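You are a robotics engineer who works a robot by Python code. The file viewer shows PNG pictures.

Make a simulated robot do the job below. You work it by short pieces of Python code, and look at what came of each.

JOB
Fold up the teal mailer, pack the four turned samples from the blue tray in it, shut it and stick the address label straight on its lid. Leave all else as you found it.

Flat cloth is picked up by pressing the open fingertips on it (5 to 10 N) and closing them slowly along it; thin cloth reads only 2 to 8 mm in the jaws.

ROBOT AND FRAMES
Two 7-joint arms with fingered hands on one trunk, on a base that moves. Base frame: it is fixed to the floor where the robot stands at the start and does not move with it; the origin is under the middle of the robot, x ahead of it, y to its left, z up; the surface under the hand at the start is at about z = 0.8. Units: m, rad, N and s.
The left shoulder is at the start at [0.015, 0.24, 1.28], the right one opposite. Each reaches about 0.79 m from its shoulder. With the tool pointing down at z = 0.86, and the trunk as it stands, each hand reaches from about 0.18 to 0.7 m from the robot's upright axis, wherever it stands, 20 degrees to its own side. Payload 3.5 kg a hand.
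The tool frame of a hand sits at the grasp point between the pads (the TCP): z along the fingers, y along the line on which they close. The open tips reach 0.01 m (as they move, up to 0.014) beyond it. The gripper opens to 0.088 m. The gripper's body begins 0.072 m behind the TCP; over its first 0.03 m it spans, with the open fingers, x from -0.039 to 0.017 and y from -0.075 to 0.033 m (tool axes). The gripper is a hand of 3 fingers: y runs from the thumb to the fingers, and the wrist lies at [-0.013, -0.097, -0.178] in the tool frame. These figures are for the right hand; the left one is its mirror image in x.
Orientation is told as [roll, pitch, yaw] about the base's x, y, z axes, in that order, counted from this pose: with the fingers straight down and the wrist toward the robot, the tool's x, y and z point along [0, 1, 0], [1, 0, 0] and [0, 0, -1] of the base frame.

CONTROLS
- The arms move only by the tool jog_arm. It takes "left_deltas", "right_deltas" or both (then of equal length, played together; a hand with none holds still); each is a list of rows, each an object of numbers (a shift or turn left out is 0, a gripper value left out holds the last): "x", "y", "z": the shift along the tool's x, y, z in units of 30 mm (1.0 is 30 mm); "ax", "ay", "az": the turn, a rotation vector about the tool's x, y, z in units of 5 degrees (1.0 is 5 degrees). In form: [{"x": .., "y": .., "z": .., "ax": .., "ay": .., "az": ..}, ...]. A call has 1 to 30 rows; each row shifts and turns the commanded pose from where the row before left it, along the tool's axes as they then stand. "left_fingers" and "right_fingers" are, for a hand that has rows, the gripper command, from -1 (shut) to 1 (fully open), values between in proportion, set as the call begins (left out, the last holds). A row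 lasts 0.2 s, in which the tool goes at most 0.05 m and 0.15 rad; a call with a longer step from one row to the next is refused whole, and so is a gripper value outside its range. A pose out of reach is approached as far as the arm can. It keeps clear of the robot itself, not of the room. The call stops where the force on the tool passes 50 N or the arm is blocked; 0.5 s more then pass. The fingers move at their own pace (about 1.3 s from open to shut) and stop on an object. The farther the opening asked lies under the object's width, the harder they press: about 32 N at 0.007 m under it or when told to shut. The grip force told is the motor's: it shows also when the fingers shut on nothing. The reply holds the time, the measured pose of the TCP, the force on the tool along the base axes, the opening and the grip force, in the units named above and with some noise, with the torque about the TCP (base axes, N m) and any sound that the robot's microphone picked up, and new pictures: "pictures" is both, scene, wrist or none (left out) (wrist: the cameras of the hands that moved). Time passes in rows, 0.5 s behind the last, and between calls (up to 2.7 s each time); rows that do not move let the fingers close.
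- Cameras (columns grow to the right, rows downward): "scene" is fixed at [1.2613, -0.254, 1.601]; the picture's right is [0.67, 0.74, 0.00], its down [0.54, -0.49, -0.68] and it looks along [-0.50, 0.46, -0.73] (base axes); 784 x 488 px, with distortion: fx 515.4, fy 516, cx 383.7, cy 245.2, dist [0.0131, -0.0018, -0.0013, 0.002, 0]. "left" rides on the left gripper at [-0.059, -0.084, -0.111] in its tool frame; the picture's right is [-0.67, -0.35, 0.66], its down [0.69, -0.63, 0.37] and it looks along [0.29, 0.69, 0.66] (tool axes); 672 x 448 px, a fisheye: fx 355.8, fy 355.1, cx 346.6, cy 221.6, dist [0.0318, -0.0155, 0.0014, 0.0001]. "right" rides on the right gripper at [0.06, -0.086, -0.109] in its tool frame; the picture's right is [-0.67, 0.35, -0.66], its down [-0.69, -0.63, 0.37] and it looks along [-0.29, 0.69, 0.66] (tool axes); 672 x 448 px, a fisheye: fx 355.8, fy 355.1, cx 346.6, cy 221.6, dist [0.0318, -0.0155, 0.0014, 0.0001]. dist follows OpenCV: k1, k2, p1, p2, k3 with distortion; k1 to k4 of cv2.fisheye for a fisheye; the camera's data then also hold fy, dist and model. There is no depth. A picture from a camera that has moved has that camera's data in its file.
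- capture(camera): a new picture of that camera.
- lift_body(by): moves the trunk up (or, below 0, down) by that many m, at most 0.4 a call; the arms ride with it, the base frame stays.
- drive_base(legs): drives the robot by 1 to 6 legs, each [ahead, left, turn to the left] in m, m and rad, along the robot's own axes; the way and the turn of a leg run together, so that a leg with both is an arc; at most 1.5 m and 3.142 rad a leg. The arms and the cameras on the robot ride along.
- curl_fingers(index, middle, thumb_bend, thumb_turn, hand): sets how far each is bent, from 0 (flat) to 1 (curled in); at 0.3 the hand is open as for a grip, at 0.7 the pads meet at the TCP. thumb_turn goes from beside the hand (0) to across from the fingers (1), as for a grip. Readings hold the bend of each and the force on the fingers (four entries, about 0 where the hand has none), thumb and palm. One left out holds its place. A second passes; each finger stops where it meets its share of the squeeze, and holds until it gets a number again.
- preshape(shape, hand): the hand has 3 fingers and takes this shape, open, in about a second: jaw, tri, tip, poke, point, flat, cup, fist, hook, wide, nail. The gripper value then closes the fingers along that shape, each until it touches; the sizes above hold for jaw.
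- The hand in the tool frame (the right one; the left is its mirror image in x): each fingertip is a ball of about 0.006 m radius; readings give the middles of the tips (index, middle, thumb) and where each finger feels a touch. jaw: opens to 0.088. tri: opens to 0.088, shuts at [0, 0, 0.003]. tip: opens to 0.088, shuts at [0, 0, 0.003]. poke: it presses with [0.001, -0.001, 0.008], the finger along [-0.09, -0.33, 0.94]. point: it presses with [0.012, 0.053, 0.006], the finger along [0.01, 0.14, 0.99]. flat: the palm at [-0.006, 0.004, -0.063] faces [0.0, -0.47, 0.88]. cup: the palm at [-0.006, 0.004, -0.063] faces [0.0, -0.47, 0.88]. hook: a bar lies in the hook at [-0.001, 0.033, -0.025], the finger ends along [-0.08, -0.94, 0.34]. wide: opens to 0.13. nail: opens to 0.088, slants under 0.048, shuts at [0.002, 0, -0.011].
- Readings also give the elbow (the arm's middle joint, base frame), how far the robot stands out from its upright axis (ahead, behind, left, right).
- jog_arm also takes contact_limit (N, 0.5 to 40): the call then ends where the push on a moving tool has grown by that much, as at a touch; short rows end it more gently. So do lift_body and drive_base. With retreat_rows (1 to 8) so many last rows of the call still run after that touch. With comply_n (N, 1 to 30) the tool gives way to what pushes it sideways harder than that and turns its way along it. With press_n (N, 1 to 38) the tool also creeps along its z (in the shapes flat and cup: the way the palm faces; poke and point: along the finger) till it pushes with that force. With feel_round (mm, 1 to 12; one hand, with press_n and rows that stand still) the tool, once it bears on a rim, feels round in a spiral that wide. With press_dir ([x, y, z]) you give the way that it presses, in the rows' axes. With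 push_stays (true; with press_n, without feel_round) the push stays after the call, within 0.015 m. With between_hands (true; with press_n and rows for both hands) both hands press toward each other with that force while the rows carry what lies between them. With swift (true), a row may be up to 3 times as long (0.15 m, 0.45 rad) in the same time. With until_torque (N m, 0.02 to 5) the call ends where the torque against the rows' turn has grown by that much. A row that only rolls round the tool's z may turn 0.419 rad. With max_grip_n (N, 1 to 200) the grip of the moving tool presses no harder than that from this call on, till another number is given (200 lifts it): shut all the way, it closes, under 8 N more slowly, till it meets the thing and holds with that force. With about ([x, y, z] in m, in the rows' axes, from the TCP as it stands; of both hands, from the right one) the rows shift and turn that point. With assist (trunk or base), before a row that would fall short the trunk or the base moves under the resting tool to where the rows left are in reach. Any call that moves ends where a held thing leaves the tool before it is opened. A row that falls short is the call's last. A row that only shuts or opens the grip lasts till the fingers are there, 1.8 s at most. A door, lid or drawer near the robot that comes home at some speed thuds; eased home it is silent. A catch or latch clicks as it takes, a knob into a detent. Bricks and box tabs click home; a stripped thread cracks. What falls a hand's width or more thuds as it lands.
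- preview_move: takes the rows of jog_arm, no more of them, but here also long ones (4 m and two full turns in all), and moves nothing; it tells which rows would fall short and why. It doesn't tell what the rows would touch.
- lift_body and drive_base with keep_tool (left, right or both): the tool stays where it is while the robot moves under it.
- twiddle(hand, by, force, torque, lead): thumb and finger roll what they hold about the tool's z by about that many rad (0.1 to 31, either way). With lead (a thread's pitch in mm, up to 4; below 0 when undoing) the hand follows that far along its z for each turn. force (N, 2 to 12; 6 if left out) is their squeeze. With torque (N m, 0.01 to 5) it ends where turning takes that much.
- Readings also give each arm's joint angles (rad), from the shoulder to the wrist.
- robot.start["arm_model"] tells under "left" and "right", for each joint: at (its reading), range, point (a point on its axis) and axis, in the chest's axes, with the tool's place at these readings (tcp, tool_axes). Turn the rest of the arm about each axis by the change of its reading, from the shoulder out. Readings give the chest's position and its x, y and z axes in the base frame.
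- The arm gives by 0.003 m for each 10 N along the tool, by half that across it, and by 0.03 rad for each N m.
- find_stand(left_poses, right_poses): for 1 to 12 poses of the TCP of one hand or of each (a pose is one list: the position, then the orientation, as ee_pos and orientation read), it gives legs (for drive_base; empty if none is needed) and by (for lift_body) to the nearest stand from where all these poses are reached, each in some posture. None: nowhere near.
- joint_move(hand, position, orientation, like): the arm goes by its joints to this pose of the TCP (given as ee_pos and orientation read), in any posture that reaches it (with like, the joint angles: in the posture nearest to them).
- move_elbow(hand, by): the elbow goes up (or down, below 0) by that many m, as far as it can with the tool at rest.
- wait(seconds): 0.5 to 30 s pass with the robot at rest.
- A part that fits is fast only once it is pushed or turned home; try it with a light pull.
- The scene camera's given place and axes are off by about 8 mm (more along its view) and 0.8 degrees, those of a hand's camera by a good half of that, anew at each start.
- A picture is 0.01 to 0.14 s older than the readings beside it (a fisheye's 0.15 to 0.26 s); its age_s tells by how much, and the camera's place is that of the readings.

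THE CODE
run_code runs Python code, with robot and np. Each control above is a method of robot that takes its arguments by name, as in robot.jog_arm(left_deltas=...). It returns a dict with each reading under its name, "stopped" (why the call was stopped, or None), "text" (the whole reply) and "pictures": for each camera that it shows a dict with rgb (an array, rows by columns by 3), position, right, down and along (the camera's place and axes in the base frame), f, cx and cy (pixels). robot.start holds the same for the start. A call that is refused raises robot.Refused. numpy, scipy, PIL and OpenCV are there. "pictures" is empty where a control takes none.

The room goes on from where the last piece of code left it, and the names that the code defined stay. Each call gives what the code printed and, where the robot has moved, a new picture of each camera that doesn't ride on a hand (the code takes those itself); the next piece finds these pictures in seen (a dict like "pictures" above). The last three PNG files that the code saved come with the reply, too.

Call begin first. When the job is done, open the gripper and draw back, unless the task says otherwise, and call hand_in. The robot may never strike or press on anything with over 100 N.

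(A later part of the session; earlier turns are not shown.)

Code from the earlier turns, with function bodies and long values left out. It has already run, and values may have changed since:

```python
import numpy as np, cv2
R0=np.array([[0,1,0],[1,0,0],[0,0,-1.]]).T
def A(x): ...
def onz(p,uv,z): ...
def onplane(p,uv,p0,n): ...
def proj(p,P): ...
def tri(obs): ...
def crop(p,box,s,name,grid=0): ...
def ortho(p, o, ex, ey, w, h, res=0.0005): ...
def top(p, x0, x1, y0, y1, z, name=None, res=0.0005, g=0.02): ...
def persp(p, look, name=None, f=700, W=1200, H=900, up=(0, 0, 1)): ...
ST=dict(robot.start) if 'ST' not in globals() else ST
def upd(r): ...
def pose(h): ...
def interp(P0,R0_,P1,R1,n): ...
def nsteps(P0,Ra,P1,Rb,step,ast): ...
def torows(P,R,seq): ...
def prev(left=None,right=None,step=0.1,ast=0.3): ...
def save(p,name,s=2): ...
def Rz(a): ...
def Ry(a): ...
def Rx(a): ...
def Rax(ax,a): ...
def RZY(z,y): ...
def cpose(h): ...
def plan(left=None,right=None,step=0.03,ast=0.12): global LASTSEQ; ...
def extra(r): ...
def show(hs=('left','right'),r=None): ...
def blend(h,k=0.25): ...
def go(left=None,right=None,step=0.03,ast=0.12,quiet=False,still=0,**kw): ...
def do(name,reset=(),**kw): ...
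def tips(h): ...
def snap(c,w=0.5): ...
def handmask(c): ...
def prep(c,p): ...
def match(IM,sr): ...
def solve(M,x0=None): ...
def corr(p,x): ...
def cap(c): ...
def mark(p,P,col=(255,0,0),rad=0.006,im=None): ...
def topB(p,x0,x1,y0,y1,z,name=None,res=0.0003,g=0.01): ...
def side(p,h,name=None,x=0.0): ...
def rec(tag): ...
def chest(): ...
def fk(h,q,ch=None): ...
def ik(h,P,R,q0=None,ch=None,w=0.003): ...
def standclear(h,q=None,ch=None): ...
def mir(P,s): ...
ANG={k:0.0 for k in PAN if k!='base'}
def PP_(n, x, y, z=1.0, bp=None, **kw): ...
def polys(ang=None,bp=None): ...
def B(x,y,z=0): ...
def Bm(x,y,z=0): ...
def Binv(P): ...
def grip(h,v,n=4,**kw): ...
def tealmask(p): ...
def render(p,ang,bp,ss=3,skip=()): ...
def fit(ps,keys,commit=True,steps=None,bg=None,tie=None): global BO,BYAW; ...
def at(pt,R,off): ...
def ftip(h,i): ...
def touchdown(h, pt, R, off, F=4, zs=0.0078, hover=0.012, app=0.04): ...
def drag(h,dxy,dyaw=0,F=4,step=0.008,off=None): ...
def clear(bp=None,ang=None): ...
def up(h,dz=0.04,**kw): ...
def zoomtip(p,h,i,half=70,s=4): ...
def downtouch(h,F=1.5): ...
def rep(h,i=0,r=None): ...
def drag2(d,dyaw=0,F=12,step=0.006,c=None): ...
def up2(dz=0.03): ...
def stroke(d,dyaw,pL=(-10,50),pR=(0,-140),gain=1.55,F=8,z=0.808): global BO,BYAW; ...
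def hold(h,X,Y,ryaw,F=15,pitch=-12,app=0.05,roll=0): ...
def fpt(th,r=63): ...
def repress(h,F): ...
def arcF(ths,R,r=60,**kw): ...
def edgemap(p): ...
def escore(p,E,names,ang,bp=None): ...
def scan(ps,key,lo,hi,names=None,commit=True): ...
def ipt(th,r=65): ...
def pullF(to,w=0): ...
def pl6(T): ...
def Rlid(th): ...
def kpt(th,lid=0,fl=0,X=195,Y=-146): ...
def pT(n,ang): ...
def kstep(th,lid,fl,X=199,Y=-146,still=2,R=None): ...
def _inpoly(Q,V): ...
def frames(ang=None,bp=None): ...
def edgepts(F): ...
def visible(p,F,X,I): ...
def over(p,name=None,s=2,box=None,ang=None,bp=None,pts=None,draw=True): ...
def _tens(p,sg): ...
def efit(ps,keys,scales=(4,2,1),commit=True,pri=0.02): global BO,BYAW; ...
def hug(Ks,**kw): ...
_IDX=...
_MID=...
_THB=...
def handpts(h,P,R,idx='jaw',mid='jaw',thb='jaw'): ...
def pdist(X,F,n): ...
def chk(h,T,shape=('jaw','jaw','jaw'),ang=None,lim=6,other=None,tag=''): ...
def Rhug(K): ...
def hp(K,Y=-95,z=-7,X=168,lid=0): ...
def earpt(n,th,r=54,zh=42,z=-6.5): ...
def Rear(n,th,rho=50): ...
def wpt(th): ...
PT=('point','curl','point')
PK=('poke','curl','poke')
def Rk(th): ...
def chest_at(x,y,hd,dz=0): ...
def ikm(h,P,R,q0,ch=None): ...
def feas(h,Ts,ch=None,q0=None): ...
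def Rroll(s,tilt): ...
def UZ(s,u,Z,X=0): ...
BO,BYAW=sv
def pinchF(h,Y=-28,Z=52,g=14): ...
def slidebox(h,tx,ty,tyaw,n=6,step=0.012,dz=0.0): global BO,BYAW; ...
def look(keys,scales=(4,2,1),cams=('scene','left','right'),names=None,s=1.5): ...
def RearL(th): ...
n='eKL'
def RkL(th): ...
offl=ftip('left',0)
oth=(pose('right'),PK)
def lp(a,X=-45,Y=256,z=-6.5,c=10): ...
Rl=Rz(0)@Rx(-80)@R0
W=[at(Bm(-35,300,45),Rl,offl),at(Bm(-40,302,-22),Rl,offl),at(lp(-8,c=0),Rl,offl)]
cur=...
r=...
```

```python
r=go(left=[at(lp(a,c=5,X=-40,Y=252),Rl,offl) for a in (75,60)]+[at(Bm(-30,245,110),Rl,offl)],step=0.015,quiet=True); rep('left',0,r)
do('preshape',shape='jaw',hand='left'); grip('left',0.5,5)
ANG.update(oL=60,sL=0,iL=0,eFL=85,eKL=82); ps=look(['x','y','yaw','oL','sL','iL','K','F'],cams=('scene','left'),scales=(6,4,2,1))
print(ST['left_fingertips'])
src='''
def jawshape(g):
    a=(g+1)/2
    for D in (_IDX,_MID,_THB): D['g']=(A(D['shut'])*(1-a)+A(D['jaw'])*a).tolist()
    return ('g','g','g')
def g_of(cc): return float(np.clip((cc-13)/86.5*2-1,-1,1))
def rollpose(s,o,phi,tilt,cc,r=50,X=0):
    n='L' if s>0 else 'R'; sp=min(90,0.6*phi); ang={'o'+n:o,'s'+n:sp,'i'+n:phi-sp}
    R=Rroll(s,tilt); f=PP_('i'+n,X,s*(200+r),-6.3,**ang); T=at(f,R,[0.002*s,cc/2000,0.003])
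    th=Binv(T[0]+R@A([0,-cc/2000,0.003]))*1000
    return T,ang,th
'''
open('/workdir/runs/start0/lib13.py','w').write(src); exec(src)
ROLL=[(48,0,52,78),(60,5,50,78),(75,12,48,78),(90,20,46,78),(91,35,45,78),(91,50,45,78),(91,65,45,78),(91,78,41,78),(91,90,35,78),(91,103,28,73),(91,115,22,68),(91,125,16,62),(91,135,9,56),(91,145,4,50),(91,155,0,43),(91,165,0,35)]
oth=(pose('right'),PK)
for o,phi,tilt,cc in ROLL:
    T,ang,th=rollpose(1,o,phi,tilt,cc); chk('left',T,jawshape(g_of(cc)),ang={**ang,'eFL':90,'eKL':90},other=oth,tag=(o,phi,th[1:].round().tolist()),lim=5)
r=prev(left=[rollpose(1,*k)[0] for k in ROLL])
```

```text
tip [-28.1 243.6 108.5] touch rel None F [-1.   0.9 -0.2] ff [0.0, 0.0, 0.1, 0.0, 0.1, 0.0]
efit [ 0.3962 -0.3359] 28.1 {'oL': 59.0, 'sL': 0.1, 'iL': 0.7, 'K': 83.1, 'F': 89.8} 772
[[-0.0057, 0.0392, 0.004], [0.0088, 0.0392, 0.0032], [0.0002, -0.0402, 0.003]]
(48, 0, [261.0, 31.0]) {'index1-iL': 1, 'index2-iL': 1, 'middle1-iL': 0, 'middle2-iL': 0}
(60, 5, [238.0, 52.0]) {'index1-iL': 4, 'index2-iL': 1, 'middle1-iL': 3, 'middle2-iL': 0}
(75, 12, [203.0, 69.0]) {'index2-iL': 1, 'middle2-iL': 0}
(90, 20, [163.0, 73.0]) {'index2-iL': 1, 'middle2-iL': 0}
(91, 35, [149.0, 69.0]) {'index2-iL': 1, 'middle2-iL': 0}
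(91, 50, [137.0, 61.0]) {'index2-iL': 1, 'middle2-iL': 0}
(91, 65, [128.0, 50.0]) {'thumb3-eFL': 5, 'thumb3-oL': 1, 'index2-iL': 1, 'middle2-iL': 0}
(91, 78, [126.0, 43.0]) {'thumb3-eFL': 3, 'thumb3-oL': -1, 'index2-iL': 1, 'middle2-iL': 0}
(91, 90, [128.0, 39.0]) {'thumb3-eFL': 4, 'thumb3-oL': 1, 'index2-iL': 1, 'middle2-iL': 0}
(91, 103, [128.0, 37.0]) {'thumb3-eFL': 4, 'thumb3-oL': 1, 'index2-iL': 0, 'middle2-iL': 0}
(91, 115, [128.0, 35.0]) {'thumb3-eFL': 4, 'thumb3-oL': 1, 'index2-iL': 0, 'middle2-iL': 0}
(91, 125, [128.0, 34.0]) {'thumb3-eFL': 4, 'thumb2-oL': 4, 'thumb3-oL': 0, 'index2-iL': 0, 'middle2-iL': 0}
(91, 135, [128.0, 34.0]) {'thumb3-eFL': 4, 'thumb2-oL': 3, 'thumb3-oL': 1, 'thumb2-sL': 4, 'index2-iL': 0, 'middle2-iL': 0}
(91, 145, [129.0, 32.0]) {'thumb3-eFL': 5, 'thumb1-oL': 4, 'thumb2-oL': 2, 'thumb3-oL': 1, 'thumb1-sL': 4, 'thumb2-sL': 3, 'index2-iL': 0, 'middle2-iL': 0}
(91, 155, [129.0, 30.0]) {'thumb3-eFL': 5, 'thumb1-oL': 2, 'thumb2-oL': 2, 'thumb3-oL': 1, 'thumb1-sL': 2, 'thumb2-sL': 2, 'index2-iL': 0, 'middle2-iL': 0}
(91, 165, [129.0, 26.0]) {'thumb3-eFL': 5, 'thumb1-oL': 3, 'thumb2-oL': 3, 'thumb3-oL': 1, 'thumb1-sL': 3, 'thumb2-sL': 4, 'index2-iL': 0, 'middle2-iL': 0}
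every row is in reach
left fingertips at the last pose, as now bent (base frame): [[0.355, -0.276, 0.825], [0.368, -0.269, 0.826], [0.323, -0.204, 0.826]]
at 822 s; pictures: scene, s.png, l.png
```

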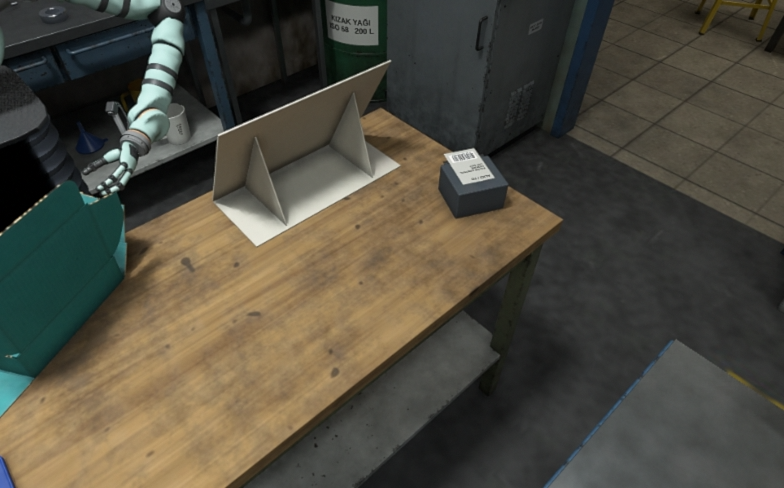

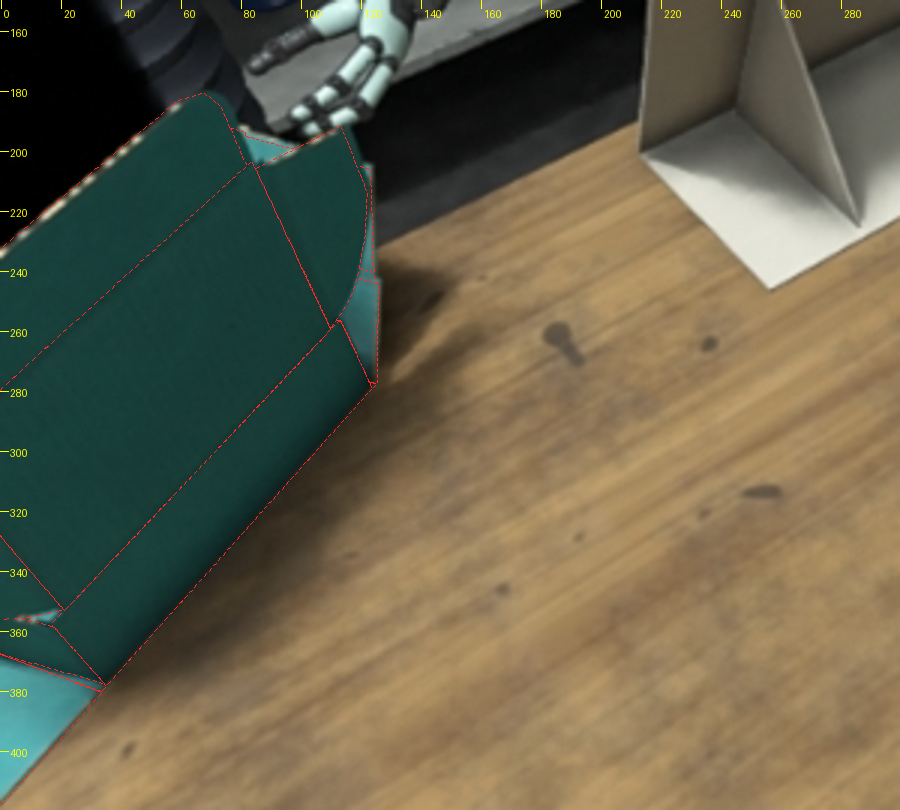

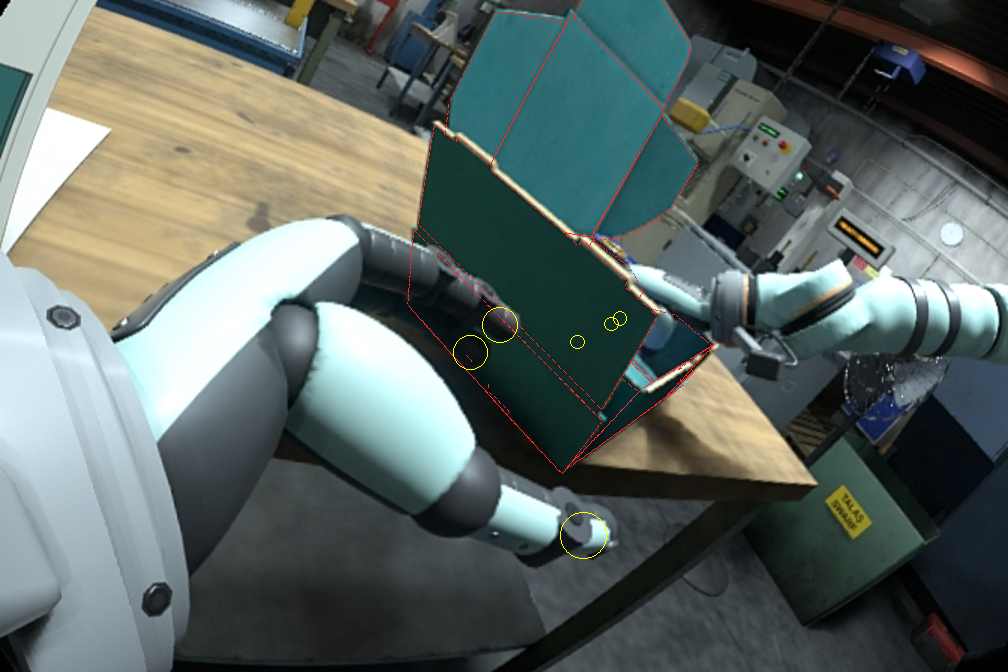

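```python
T0=rollpose(1,*ROLL[0])[0]; Tpre=(T0[0]+Rz(BYAW)@A([0,0.02,0.005]),T0[1])
for k,T in enumerate(interp(*cpose('left'),*Tpre,6)): chk('left',T,jawshape(0.5),other=oth,tag=k,lim=8)
r=prev(left=[Tpre,T0]); print(feas('left',[Tpre]))
if 'every row' in r['text']:
    r=go(left=[Tpre,T0],step=0.02); print(standclear('left'))
    for ks in ((1,2),(3,4),(5,6),(7,8)):
        r=go(left=[rollpose(1,*ROLL[k])[0] for k in ks],step=0.01,ast=0.06,quiet=True); print(ROLL[ks[-1]],end=''); rep('left',0,r)
        if r['stopped'] or r['short']: break
    ANG.update(rollpose(1,*ROLL[8])[1]); ANG.update(eFL=90,eKL=90); ps=look(['x','y','yaw','oL','sL','iL','K','F'])
```

```text
0 {}
1 {}
2 {}
3 {}
4 {}
5 {}
every row is in reach
left fingertips at the last pose, as now bent (base frame): [[0.29, -0.152, 0.891], [0.302, -0.145, 0.892], [0.271, -0.106, 0.829]]
0/0.84j4/s11
left p [0.283, -0.1269, 0.863] o [  0.1 -52.  -62.1] F [-0.7, -0.4, 1.3] T [0.02, 0.03, -0.01] op 0.0661 gf 0.1 ff [0.0, 0.1, 0.1, 0.0, 0.0, 0.0] elb [-0.0152, 0.1878, 1.0426]
0.106
(75, 12, 48, 78)  tip [ -6.6 150.  125.4] touch rel [-2.4 -6.4 -0. ] F [0.1 0.3 0.4] ff [0.4, 0.0, 0.1, 0.1, 0.0, 0.1]
(91, 35, 45, 78)  tip [ -6.2  93.1 122.2] touch rel [-3.4 -7.8 -0.3] F [-0.2  2.5  0.9] ff [1.2, 1.1, 0.0, 0.1, 0.0, 0.1]
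(91, 65, 45, 78)  tip [ -7.6  72.3 105.8] touch rel None F [-0.3  1.5  0.8] ff [0.0, 2.0, 0.1, 0.0, 0.1, 0.0]
(91, 90, 35, 78)  tip [-6.6 63.9 84.2] touch rel [-0.9 -1.1 -5.1] F [-0.1  0.3  1.6] ff [1.2, 0.6, 0.0, 0.0, 0.0, 0.0]
efit [ 0.3972 -0.3361] 27.9 {'oL': 90.8, 'sL': 52.2, 'iL': 37.3, 'K': 83.4, 'F': 89.3} 821
at 832 s; pictures: scene, s.png, l.png, r.png
```

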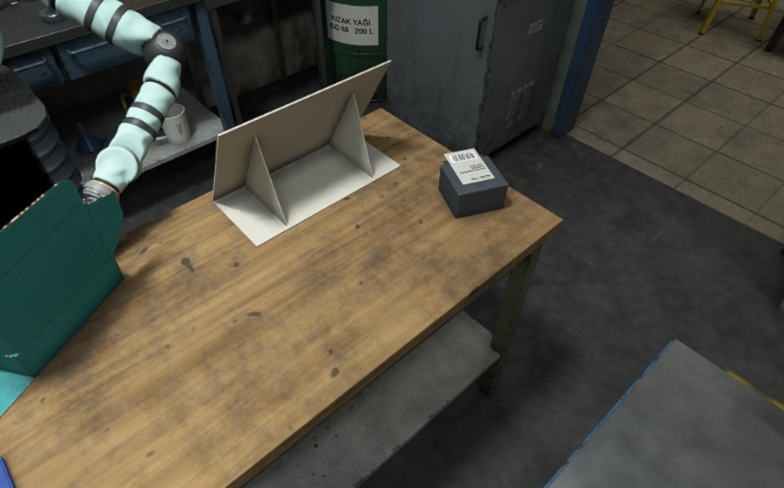

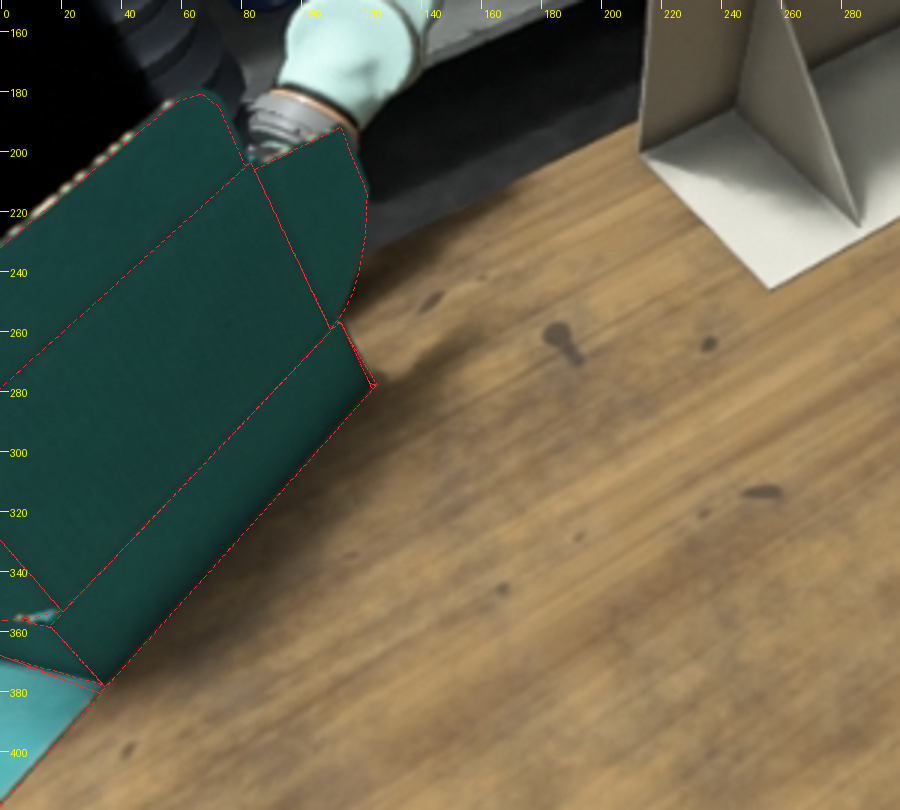

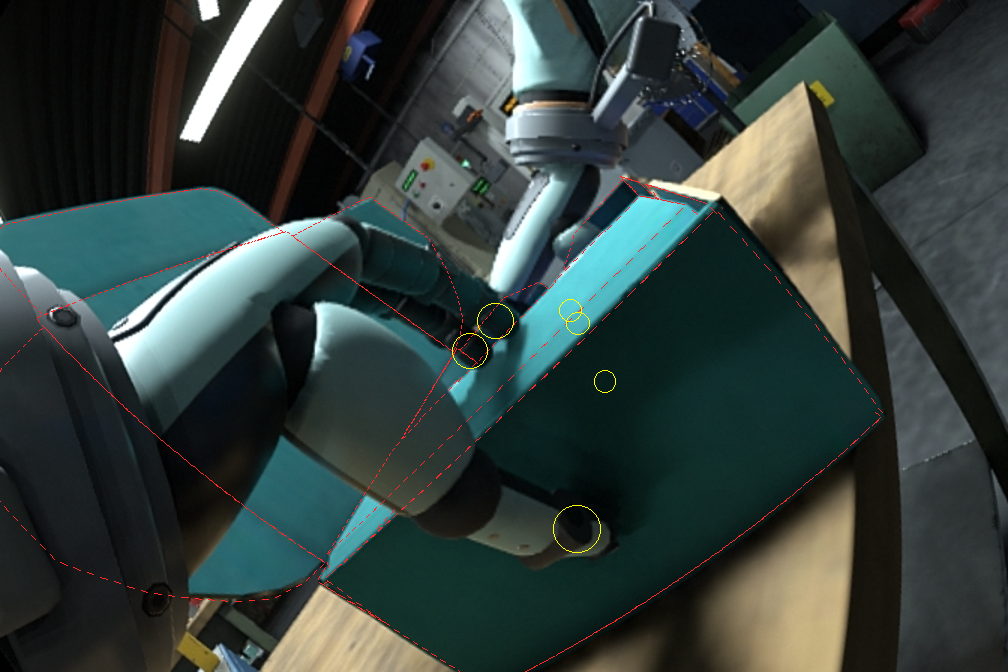

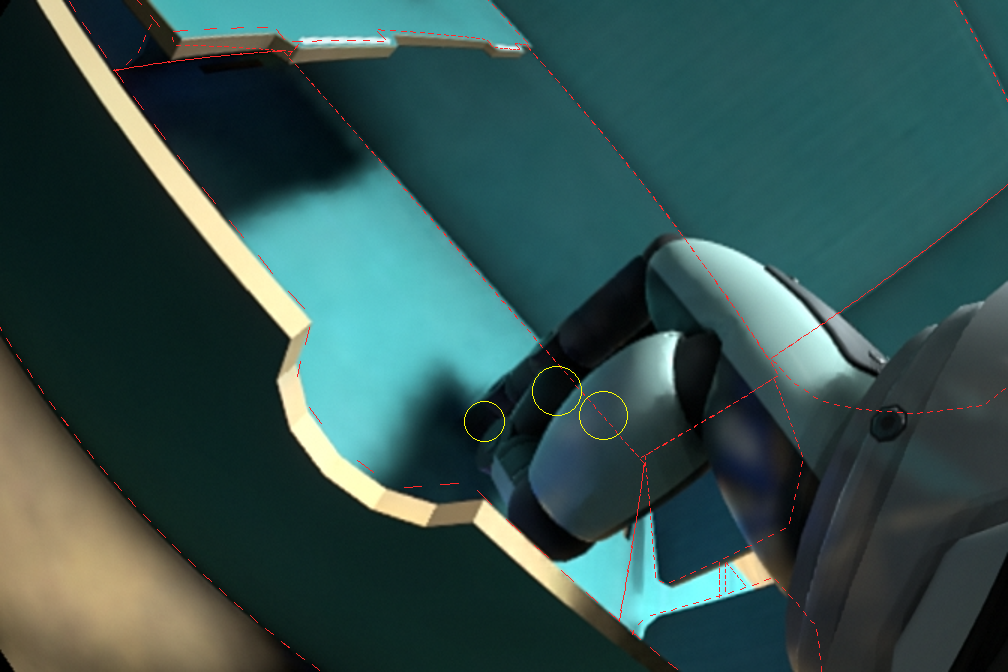

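```python
def rollstep(h,s,k,**kw):
    r=go(**{h:rollpose(s,*k)[0],h+'_fingers':g_of(k[3])},step=0.008,ast=0.06,quiet=True,**kw)
    print(k,(Binv(tips(h))*1000)[:,1:].round(1).tolist(),'ff',ST[h+'_finger forces'],'F',(A(ST[h+'_contact_force'])@Rz(BYAW)).round(1),'op',ST[h+'_opening'],'gf',ST[h+'_gripper_force']); return r
for k in ROLL[9:14]:
    r=rollstep('left',1,k,max_grip_n=25)
    if r['stopped'] or r['short']: break
ANG.update(rollpose(1,*k)[1]); ps=look(['x','y','yaw','oL','sL','iL','K','F'])
```

```text
(91, 103, 28, 73) [[64.7, 70.0], [63.7, 70.7], [126.3, 37.2]] ff [1.7, 0.5, 0.1, 0.0, 3.7, 0.0] F [-2.3  2.3  4.1] op 0.0605 gf 5.2
(91, 115, 22, 68) [[67.6, 59.9], [68.1, 59.7], [127.4, 37.5]] ff [1.7, 0.8, 0.1, 0.0, 4.5, 0.0] F [-1.7  2.4  3.1] op 0.0503 gf 3.7
(91, 125, 16, 62) [[67.7, 50.6], [66.9, 51.5], [128.1, 35.3]] ff [1.5, 0.7, 0.0, 0.0, 0.4, 0.0] F [-1.   0.9  3.1] op 0.05 gf 0.0
(91, 135, 9, 56) [[75.9, 41.2], [75.4, 42.8], [127.7, 34.6]] ff [2.4, 0.5, 0.0, 0.0, 5.0, 0.0] F [0.1 1.4 1.5] op 0.0407 gf 4.8
(91, 145, 4, 50) [[79.3, 36.5], [79.1, 36.4], [126.9, 34.1]] ff [1.9, 0.1, 0.1, 0.1, 2.5, 0.0] F [-0.   1.   3.1] op 0.0364 gf 2.6
efit [ 0.3978 -0.3364] 28.1 {'oL': 91.7, 'sL': 84.3, 'iL': 59.2, 'K': 85.2, 'F': 88.7} 936
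at 838 s; pictures: scene, s.png, l.png, r.png
```

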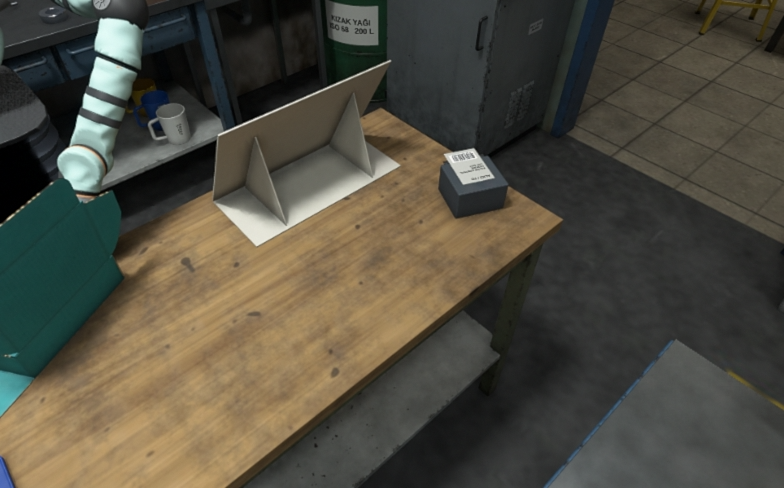

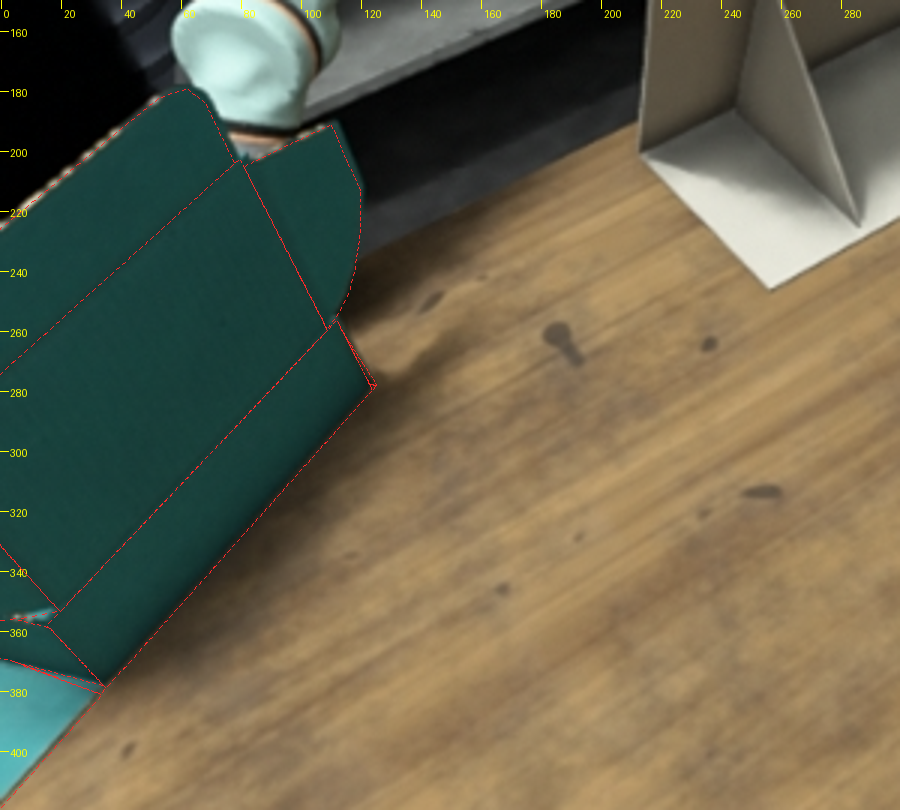

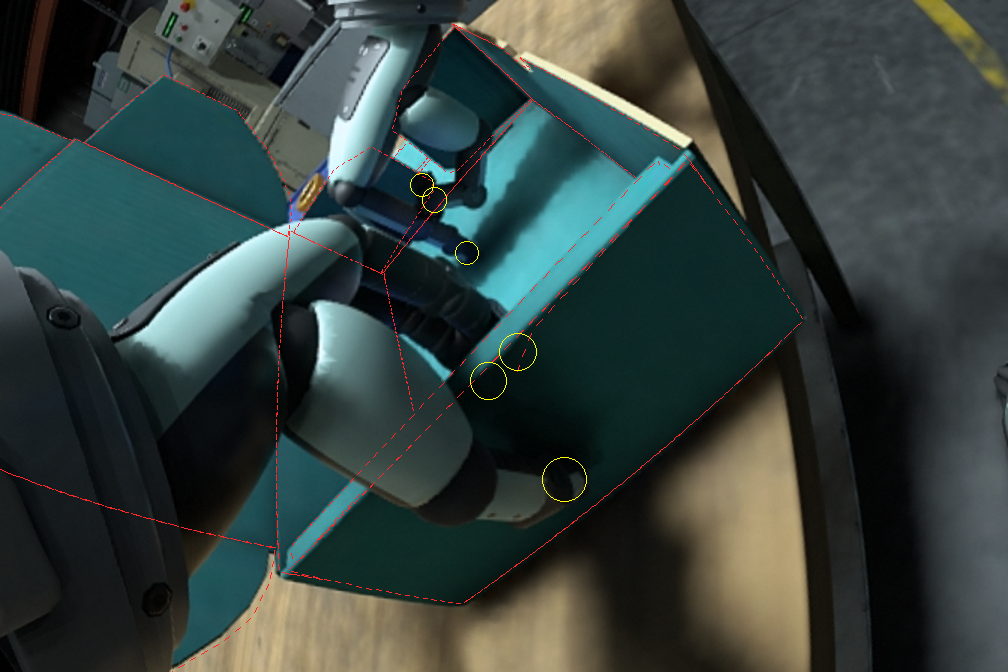

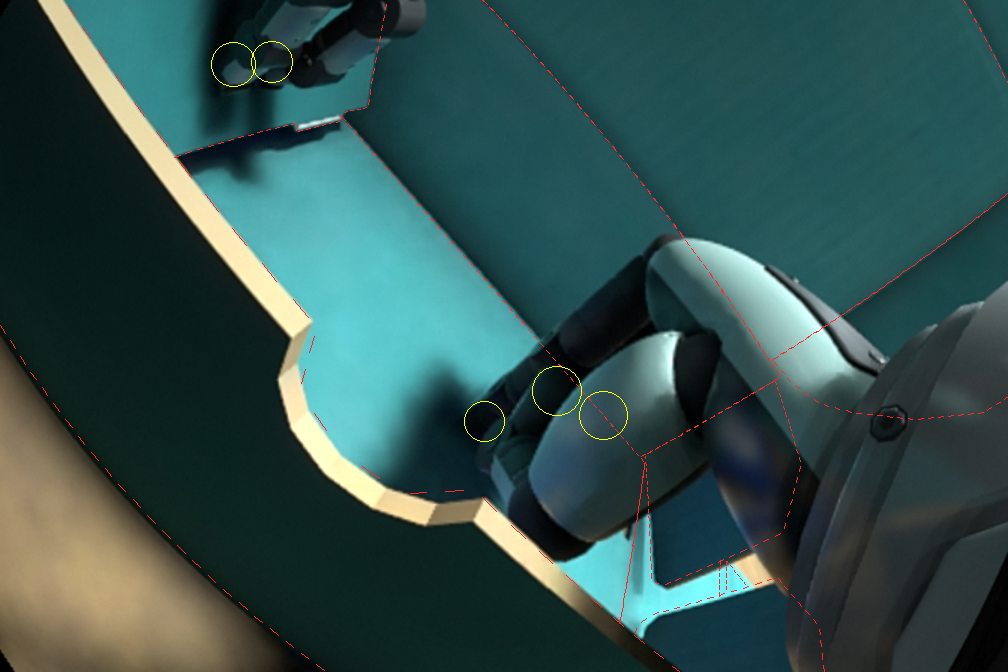

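```python
for k in [(91,155,0,43),(91,163,0,36),(91,170,0,30),(91,175,0,25),(91,180,0,19)]:
    r=rollstep('left',1,k,still=1)
    if r['stopped'] or r['short']: break
ANG.update(oL=90,sL=90,iL=88); ps=look(['x','y','yaw','oL','sL','iL','K','F'],scales=(2,1))
over(ps['right'],'r.png',s=4,box=(40,0,300,150),draw=False)
```

```text
(91, 155, 0, 43) [[92.0, 30.9], [89.7, 31.9], [126.5, 32.5]] ff [1.7, 0.0, 0.1, 0.1, 4.6, 0.0] F [-0.9  3.6  4.6] op 0.0272 gf 3.0
(91, 163, 0, 36) [[97.5, 29.2], [97.2, 29.7], [129.2, 29.0]] ff [10.3, 2.9, 0.1, 0.0, 17.2, 0.1] F [0.8 4.5 6.3] op 0.0227 gf 9.1
(91, 170, 0, 30) [[95.4, 27.6], [94.5, 28.2], [124.4, 28.7]] ff [14.3, 7.6, 0.1, 0.0, 21.0, 0.0] F [ 1.2 -0.2 10.5] op 0.0201 gf 18.3
(91, 175, 0, 25) [[97.0, 27.7], [95.9, 28.5], [125.8, 28.9]] ff [17.9, 8.2, 0.1, 0.0, 21.4, 0.0] F [-0.1 -3.1 11.2] op 0.02 gf 24.8
(91, 180, 0, 19) [[99.9, 28.4], [98.2, 29.5], [127.9, 30.5]] ff [17.3, 7.6, 0.0, 0.0, 20.5, 0.0] F [ 2.1 -3.1 11.4] op 0.0201 gf 25.1
efit [ 0.3978 -0.3364] 27.9 {'oL': 90.8, 'sL': 74.8, 'iL': 101.9, 'K': 85.2, 'F': 88.6} 907
at 844 s; pictures: scene, s.png, l.png, r.png
```

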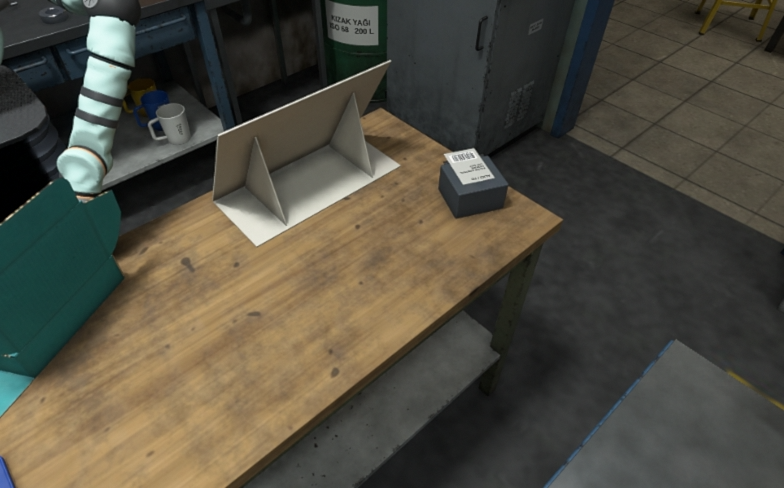

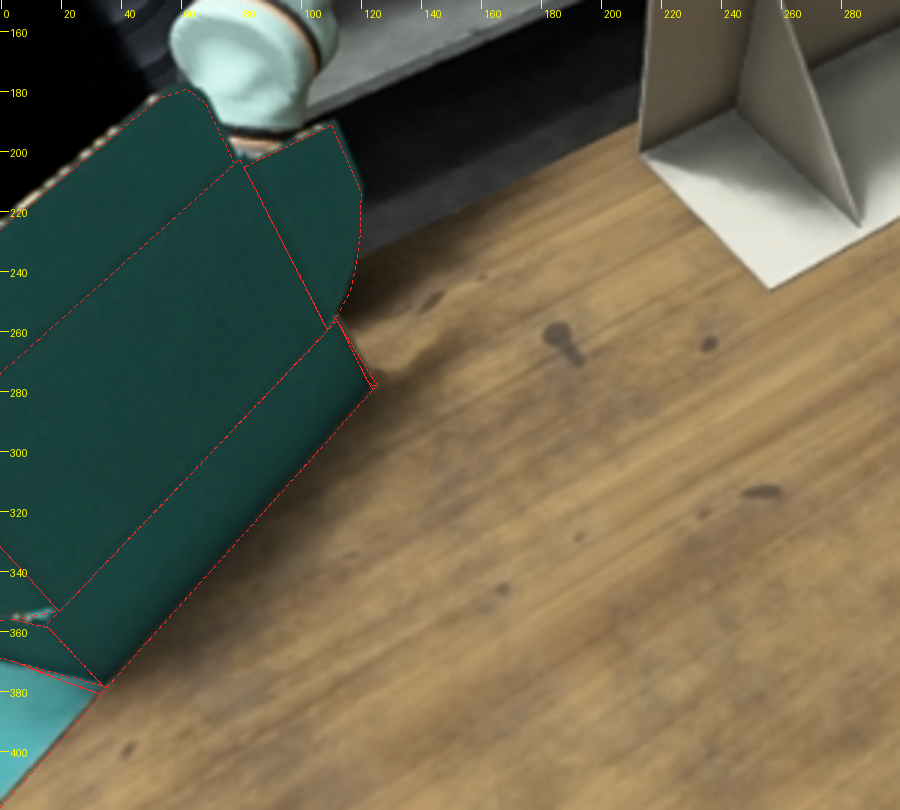

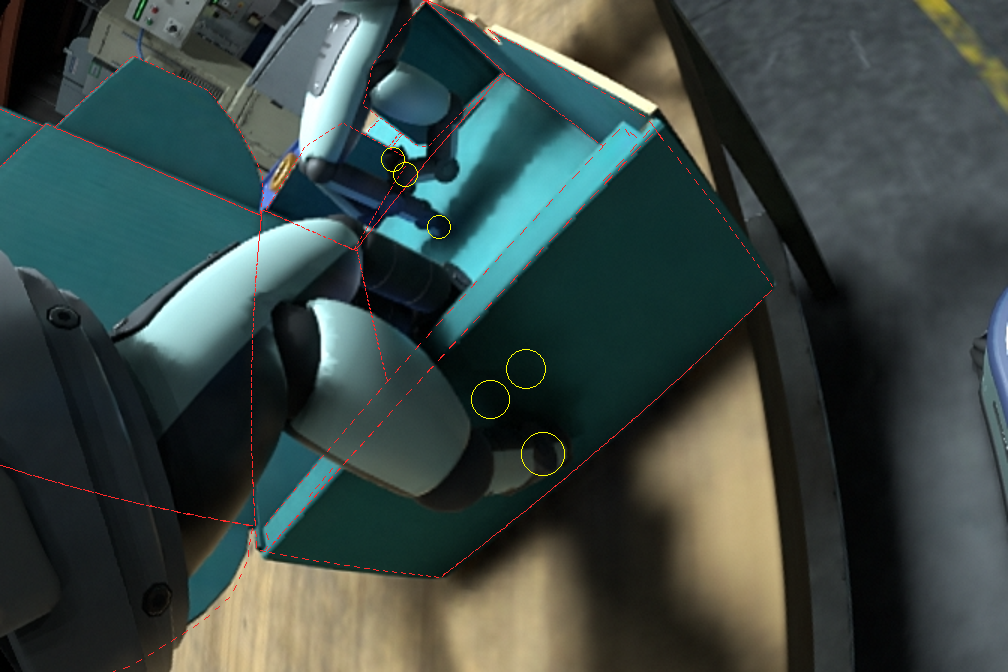

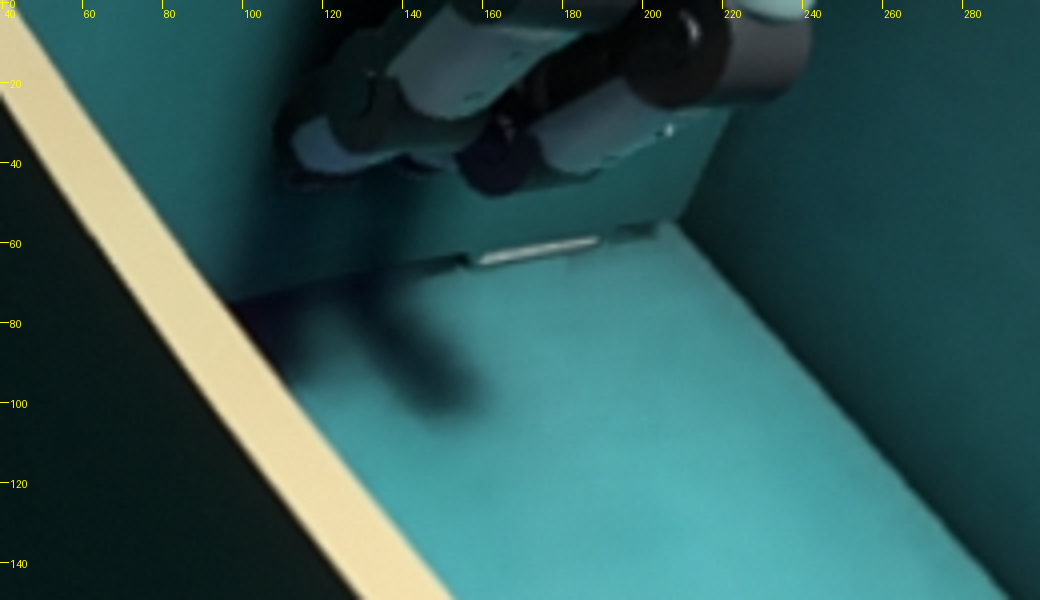

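```python
def st(h,r):
    t=r.get(h+'_touch'); P,R=pose(h)
    print((Binv(tips(h))*1000)[:,1:].round(1).tolist(),'ff',ST[h+'_finger forces'],'F',(A(ST[h+'_contact_force'])@Rz(BYAW)).round(1),'op',ST[h+'_opening'],'gf',ST[h+'_gripper_force'],'touch',[None if x is None else (Binv(P+R@A(x))*1000).round().tolist() for x in (t or [])])
for i in range(3):
    r=up('left',0.002,still=2,quiet=True); st('left',r)
    if ST['left_opening']<0.013: break
pR=snap('right'); over(pR,'r.png',s=4,box=(40,0,300,150),draw=False); print(r['text'])
```

```text
[[100.6, 28.1], [99.5, 29.5], [126.5, 28.9]] ff [14.5, 6.1, 0.0, 0.0, 19.4, 0.1] F [-0.2 -0.1  8.3] op 0.0195 gf 24.9 touch [[-8.0, 103.0, 27.0], [6.0, 104.0, 28.0], [-3.0, 123.0, 29.0]]
[[103.7, 29.7], [102.9, 30.4], [126.8, 30.0]] ff [12.9, 5.0, 0.0, 0.0, 18.9, 0.0] F [-0.5  1.7  3.4] op 0.017 gf 25.2 touch [[-8.0, 107.0, 28.0], [6.0, 106.0, 29.0], [-4.0, 124.0, 30.0]]
[[109.4, 29.2], [108.9, 29.4], [124.7, 29.7]] ff [11.3, 4.9, 0.0, 0.0, 19.8, 0.1] F [-0.7  4.8 -0.5] op 0.0121 gf 24.7 touch [[-5.0, 113.0, 30.0], [3.0, 112.0, 30.0], [-4.0, 122.0, 29.0]]
time_s: 847.6
left_ee_pos: [0.3397, -0.2349, 0.8303]
left_orientation: [-0.001, 0.003, -1.087]
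left_contact_force: [-2.9, 3.9, -0.5]
left_mean force: [-1.98, 3.36, 0.1]
left_wrist_torque: [0.0, -0.02, -0.03]
left_opening: 0.0121
left_gripper_force: 24.7
left_shape: jaw
left_bend: [0.7, 0.7, 0.65, 1.0]
left_finger forces: [11.3, 4.9, 0.0, 0.0, 19.8, 0.1]
left_fingertips: [[-0.0005, 0.0075, 0.0011], [0.0085, 0.008, 0.0009], [-0.0015, -0.0078, 0.0006]]
left_touch: [[-0.001, 0.0043, 0.0006], [0.0071, 0.0053, 0.0002], [-0.0002, -0.0049, 0.0011]]
left_joint angles: [1.564, 0.632, -2.129, 1.625, 0.546, -0.171, 1.264]
left_elbow: [0.2311, 0.0273, 1.2292]
right_ee_pos: [0.4206, -0.3684, 0.8099]
right_orientation: [0.003, -0.221, 0.595]
right_contact_force: [0.3, -2.4, 20.1]
right_mean force: [0.69, -0.22, 19.64]
right_still pressing with: 20
right_wrist_torque: [0.14, -0.08, -0.04]
right_opening: 0.0
right_gripper_force: 0.1
right_shape: poke
right_bend: [0.68, 0.93, 1.0, 1.0]
right_finger forces: [19.5, 0.0, 0.0, 0.0, 0.0, 0.0]
right_fingertips: [[0.0008, 0.003, 0.0028], [-0.0071, -0.0027, -0.0398], [0.0047, -0.0027, -0.0342]]
right_touch: [[0.0035, 0.0059, 0.0098], -, -]
right_joint angles: [1.107, 0.724, -1.609, 1.48, 0.298, -0.492, 1.494]
right_elbow: [0.1805, -0.6526, 1.1217]
left joints allow a turn about the tool's z of: [3.84, -1.92]
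trunk travel left (down, up): [-0.3, 0.154]
robot x, y, heading: [-0.1132, -0.2842, -0.003]
stands out: [0.568, 0.242, 0.385, 0.443]
chest position: [-0.1237, -0.2837, 1.2255]
chest axes: [[0.9979, -0.0017, -0.0647], [0.0017, 1.0, -0.0008], [0.0647, 0.0007, 0.9979]]
at 848 s; pictures: scene, r.png
```

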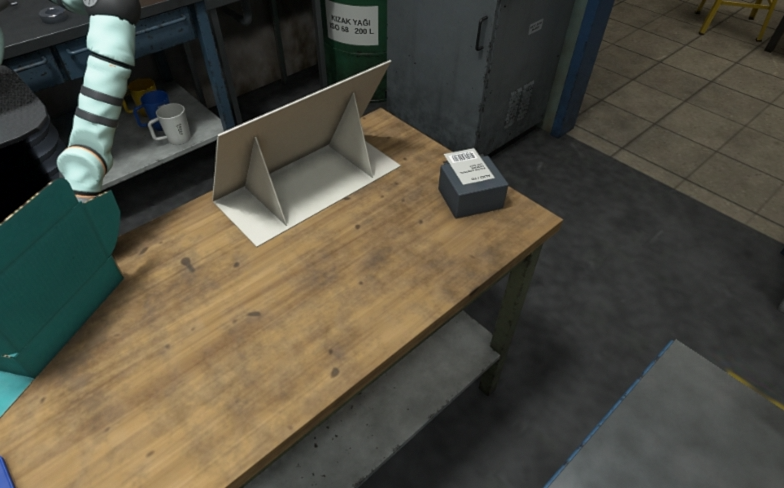

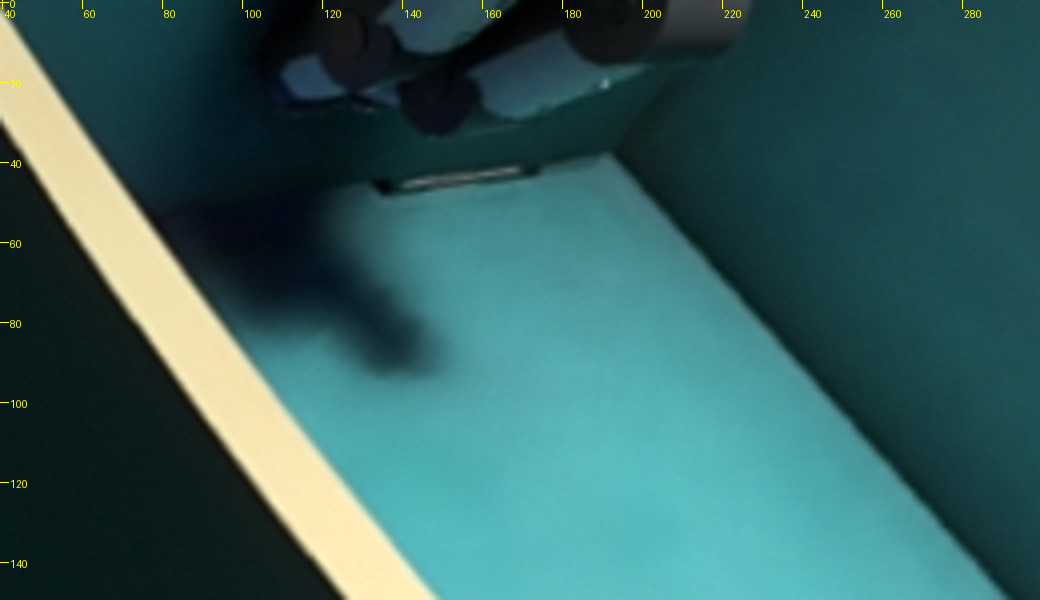

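```python
print([k for k in ST if not k.startswith(('left_','right_'))])
P,R=cpose('left'); r=go(left=(P+Rz(BYAW)@A([0,0.001,-0.002]),R),still=2,quiet=True); st('left',r)
r=up('left',-0.002,still=2,quiet=True); st('left',r)
pR=snap('right'); over(pR,'a.png',s=6,box=(90,10,230,80),draw=False)
r=up('left',0.002,still=1,quiet=True)
r=grip('left',-0.65,4); st('left',r)
pR=snap('right'); over(pR,'b.png',s=6,box=(90,10,230,80),draw=False)
r=grip('left',-0.4,4); st('left',r)
pR=snap('right'); over(pR,'c.png',s=6,box=(90,10,230,80),draw=False)
```

```text
['stopped', 'text', 'time_s', 'trunk travel left (down, up)', 'robot x, y, heading', 'stands out', 'chest position', 'chest axes', 'pictures', 'arm_model', "left joints allow a turn about the tool's z of", "right joints allow a turn about the tool's z of", 'left hand out of reach, approached as far as the arm can', 'stopped in row 12 (left hand)', 'right hand out of reach, approached as far as the arm can', 'stopped in row 11 (left hand)', 'stopped in row 6 (left hand)', 'stopped in row 7 (left hand)', 'stopped in row 6 (right hand)', 'stopped in row 9 (left hand)', 'stopped in row 8 (left hand)', 'stopped in row 4 (left hand)', 'stopped in row 5 (left hand)', 'stopped in row 2 (left hand)', 'stopped in row 5 (right hand)']
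[[109.5, 28.0], [108.8, 27.9], [125.9, 28.7]] ff [7.5, 3.5, 0.0, 0.0, 15.0, 0.0] F [0.1 3.9 3.7] op 0.0106 gf 21.2 touch [[-8.0, 112.0, 28.0], [5.0, 112.0, 29.0], [-4.0, 121.0, 29.0]]
[[110.2, 26.0], [108.6, 27.7], [125.7, 28.5]] ff [9.2, 5.2, 0.0, 0.0, 17.5, 0.0] F [1.1 3.1 6. ] op 0.0097 gf 18.8 touch [[-8.0, 112.0, 27.0], [7.0, 113.0, 29.0], [-4.0, 122.0, 28.0]]
  >> heard: click, click
  >> heard: click, click
[[104.4, 27.1], [105.3, 28.1], [131.1, 28.1]] ff [0.1, 0.0, 0.1, 0.1, 0.1, 0.0] F [-0.1 -0.5 -0.3] op 0.0162 gf 0.1 touch []
[[98.6, 26.9], [98.6, 27.5], [137.5, 26.9]] ff [0.0, 0.0, 0.0, 0.0, 0.0, 0.0] F [ 0.5 -0.3  0.1] op 0.0256 gf 0.0 touch []
at 856 s; pictures: scene, a.png, b.png, c.png
```

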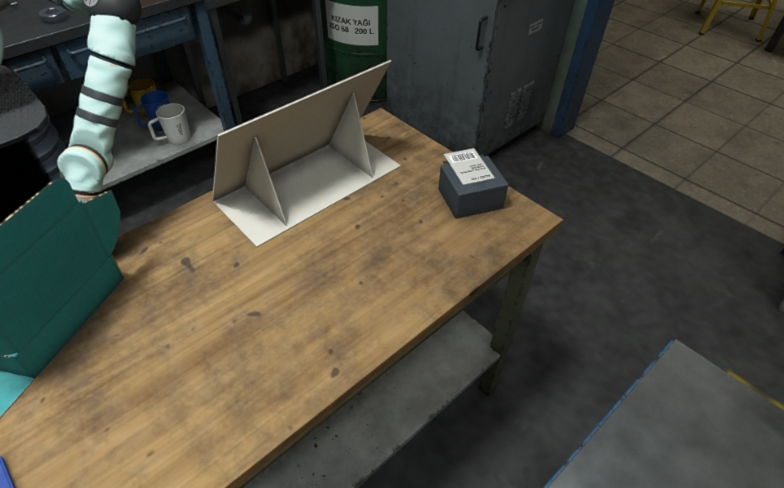

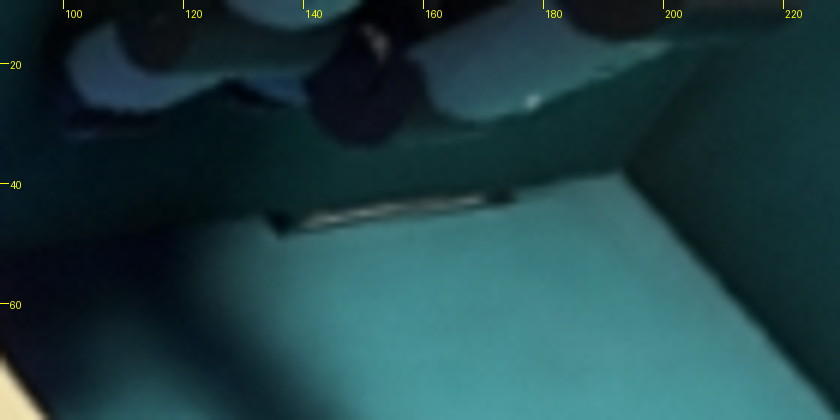

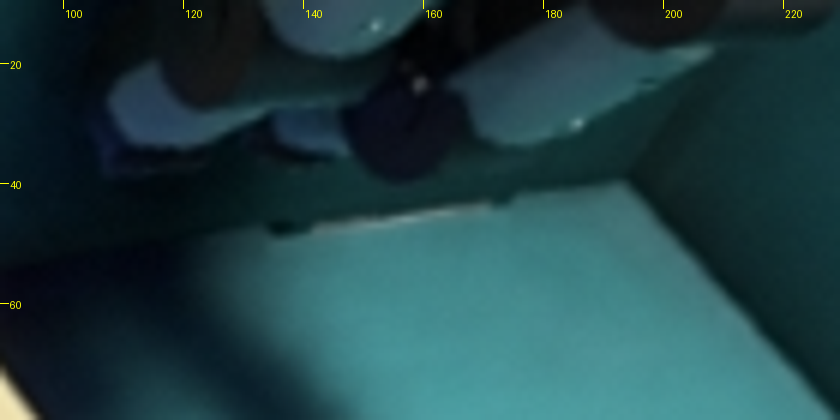

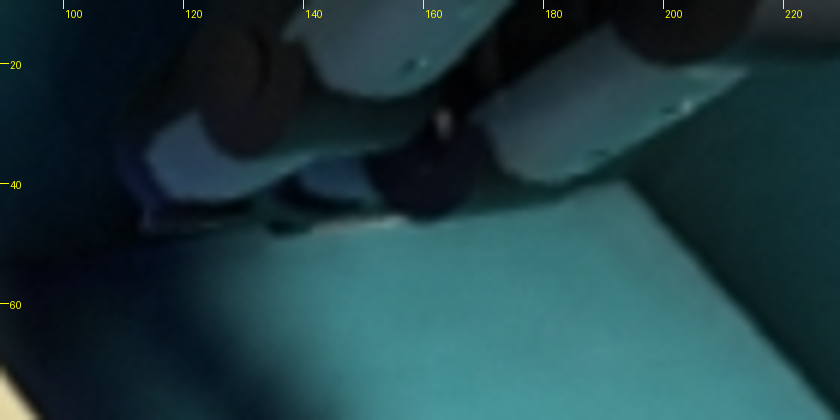

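```python
grip('left',-0.1,3); r=up('left',0.085,step=0.015)
r=go(left=(Bm(-25,105,150),Rz(BYAW-60)@Ry(-5)@R0),step=0.02,quiet=True)
ANG.update(oL=89,sL=88,iL=90); ps=look(['x','y','yaw','oL','sL','iL','K','F','lid','dL','dR'],scales=(3,2,1),s=2)
```

```text
left p [0.3404, -0.235, 0.9144] o [  0.    0.1 -62.2] F [-0.6, -0.7, -0.3] T [-0.01, 0.05, 0.01] op 0.0376 gf 0.2 ff [0.0, 0.0, 0.0, 0.0, 0.0, 0.0] elb [0.2228, 0.0233, 1.3107]
efit [ 0.3971 -0.3369] 28.1 {'oL': 89.6, 'sL': 88.9, 'iL': 89.3, 'K': 86.1, 'F': 89.2, 'lid': -1.7, 'dL': -0.5, 'dR': 39.2} 1182
at 861 s; pictures: scene, s.png, l.png, r.png
```

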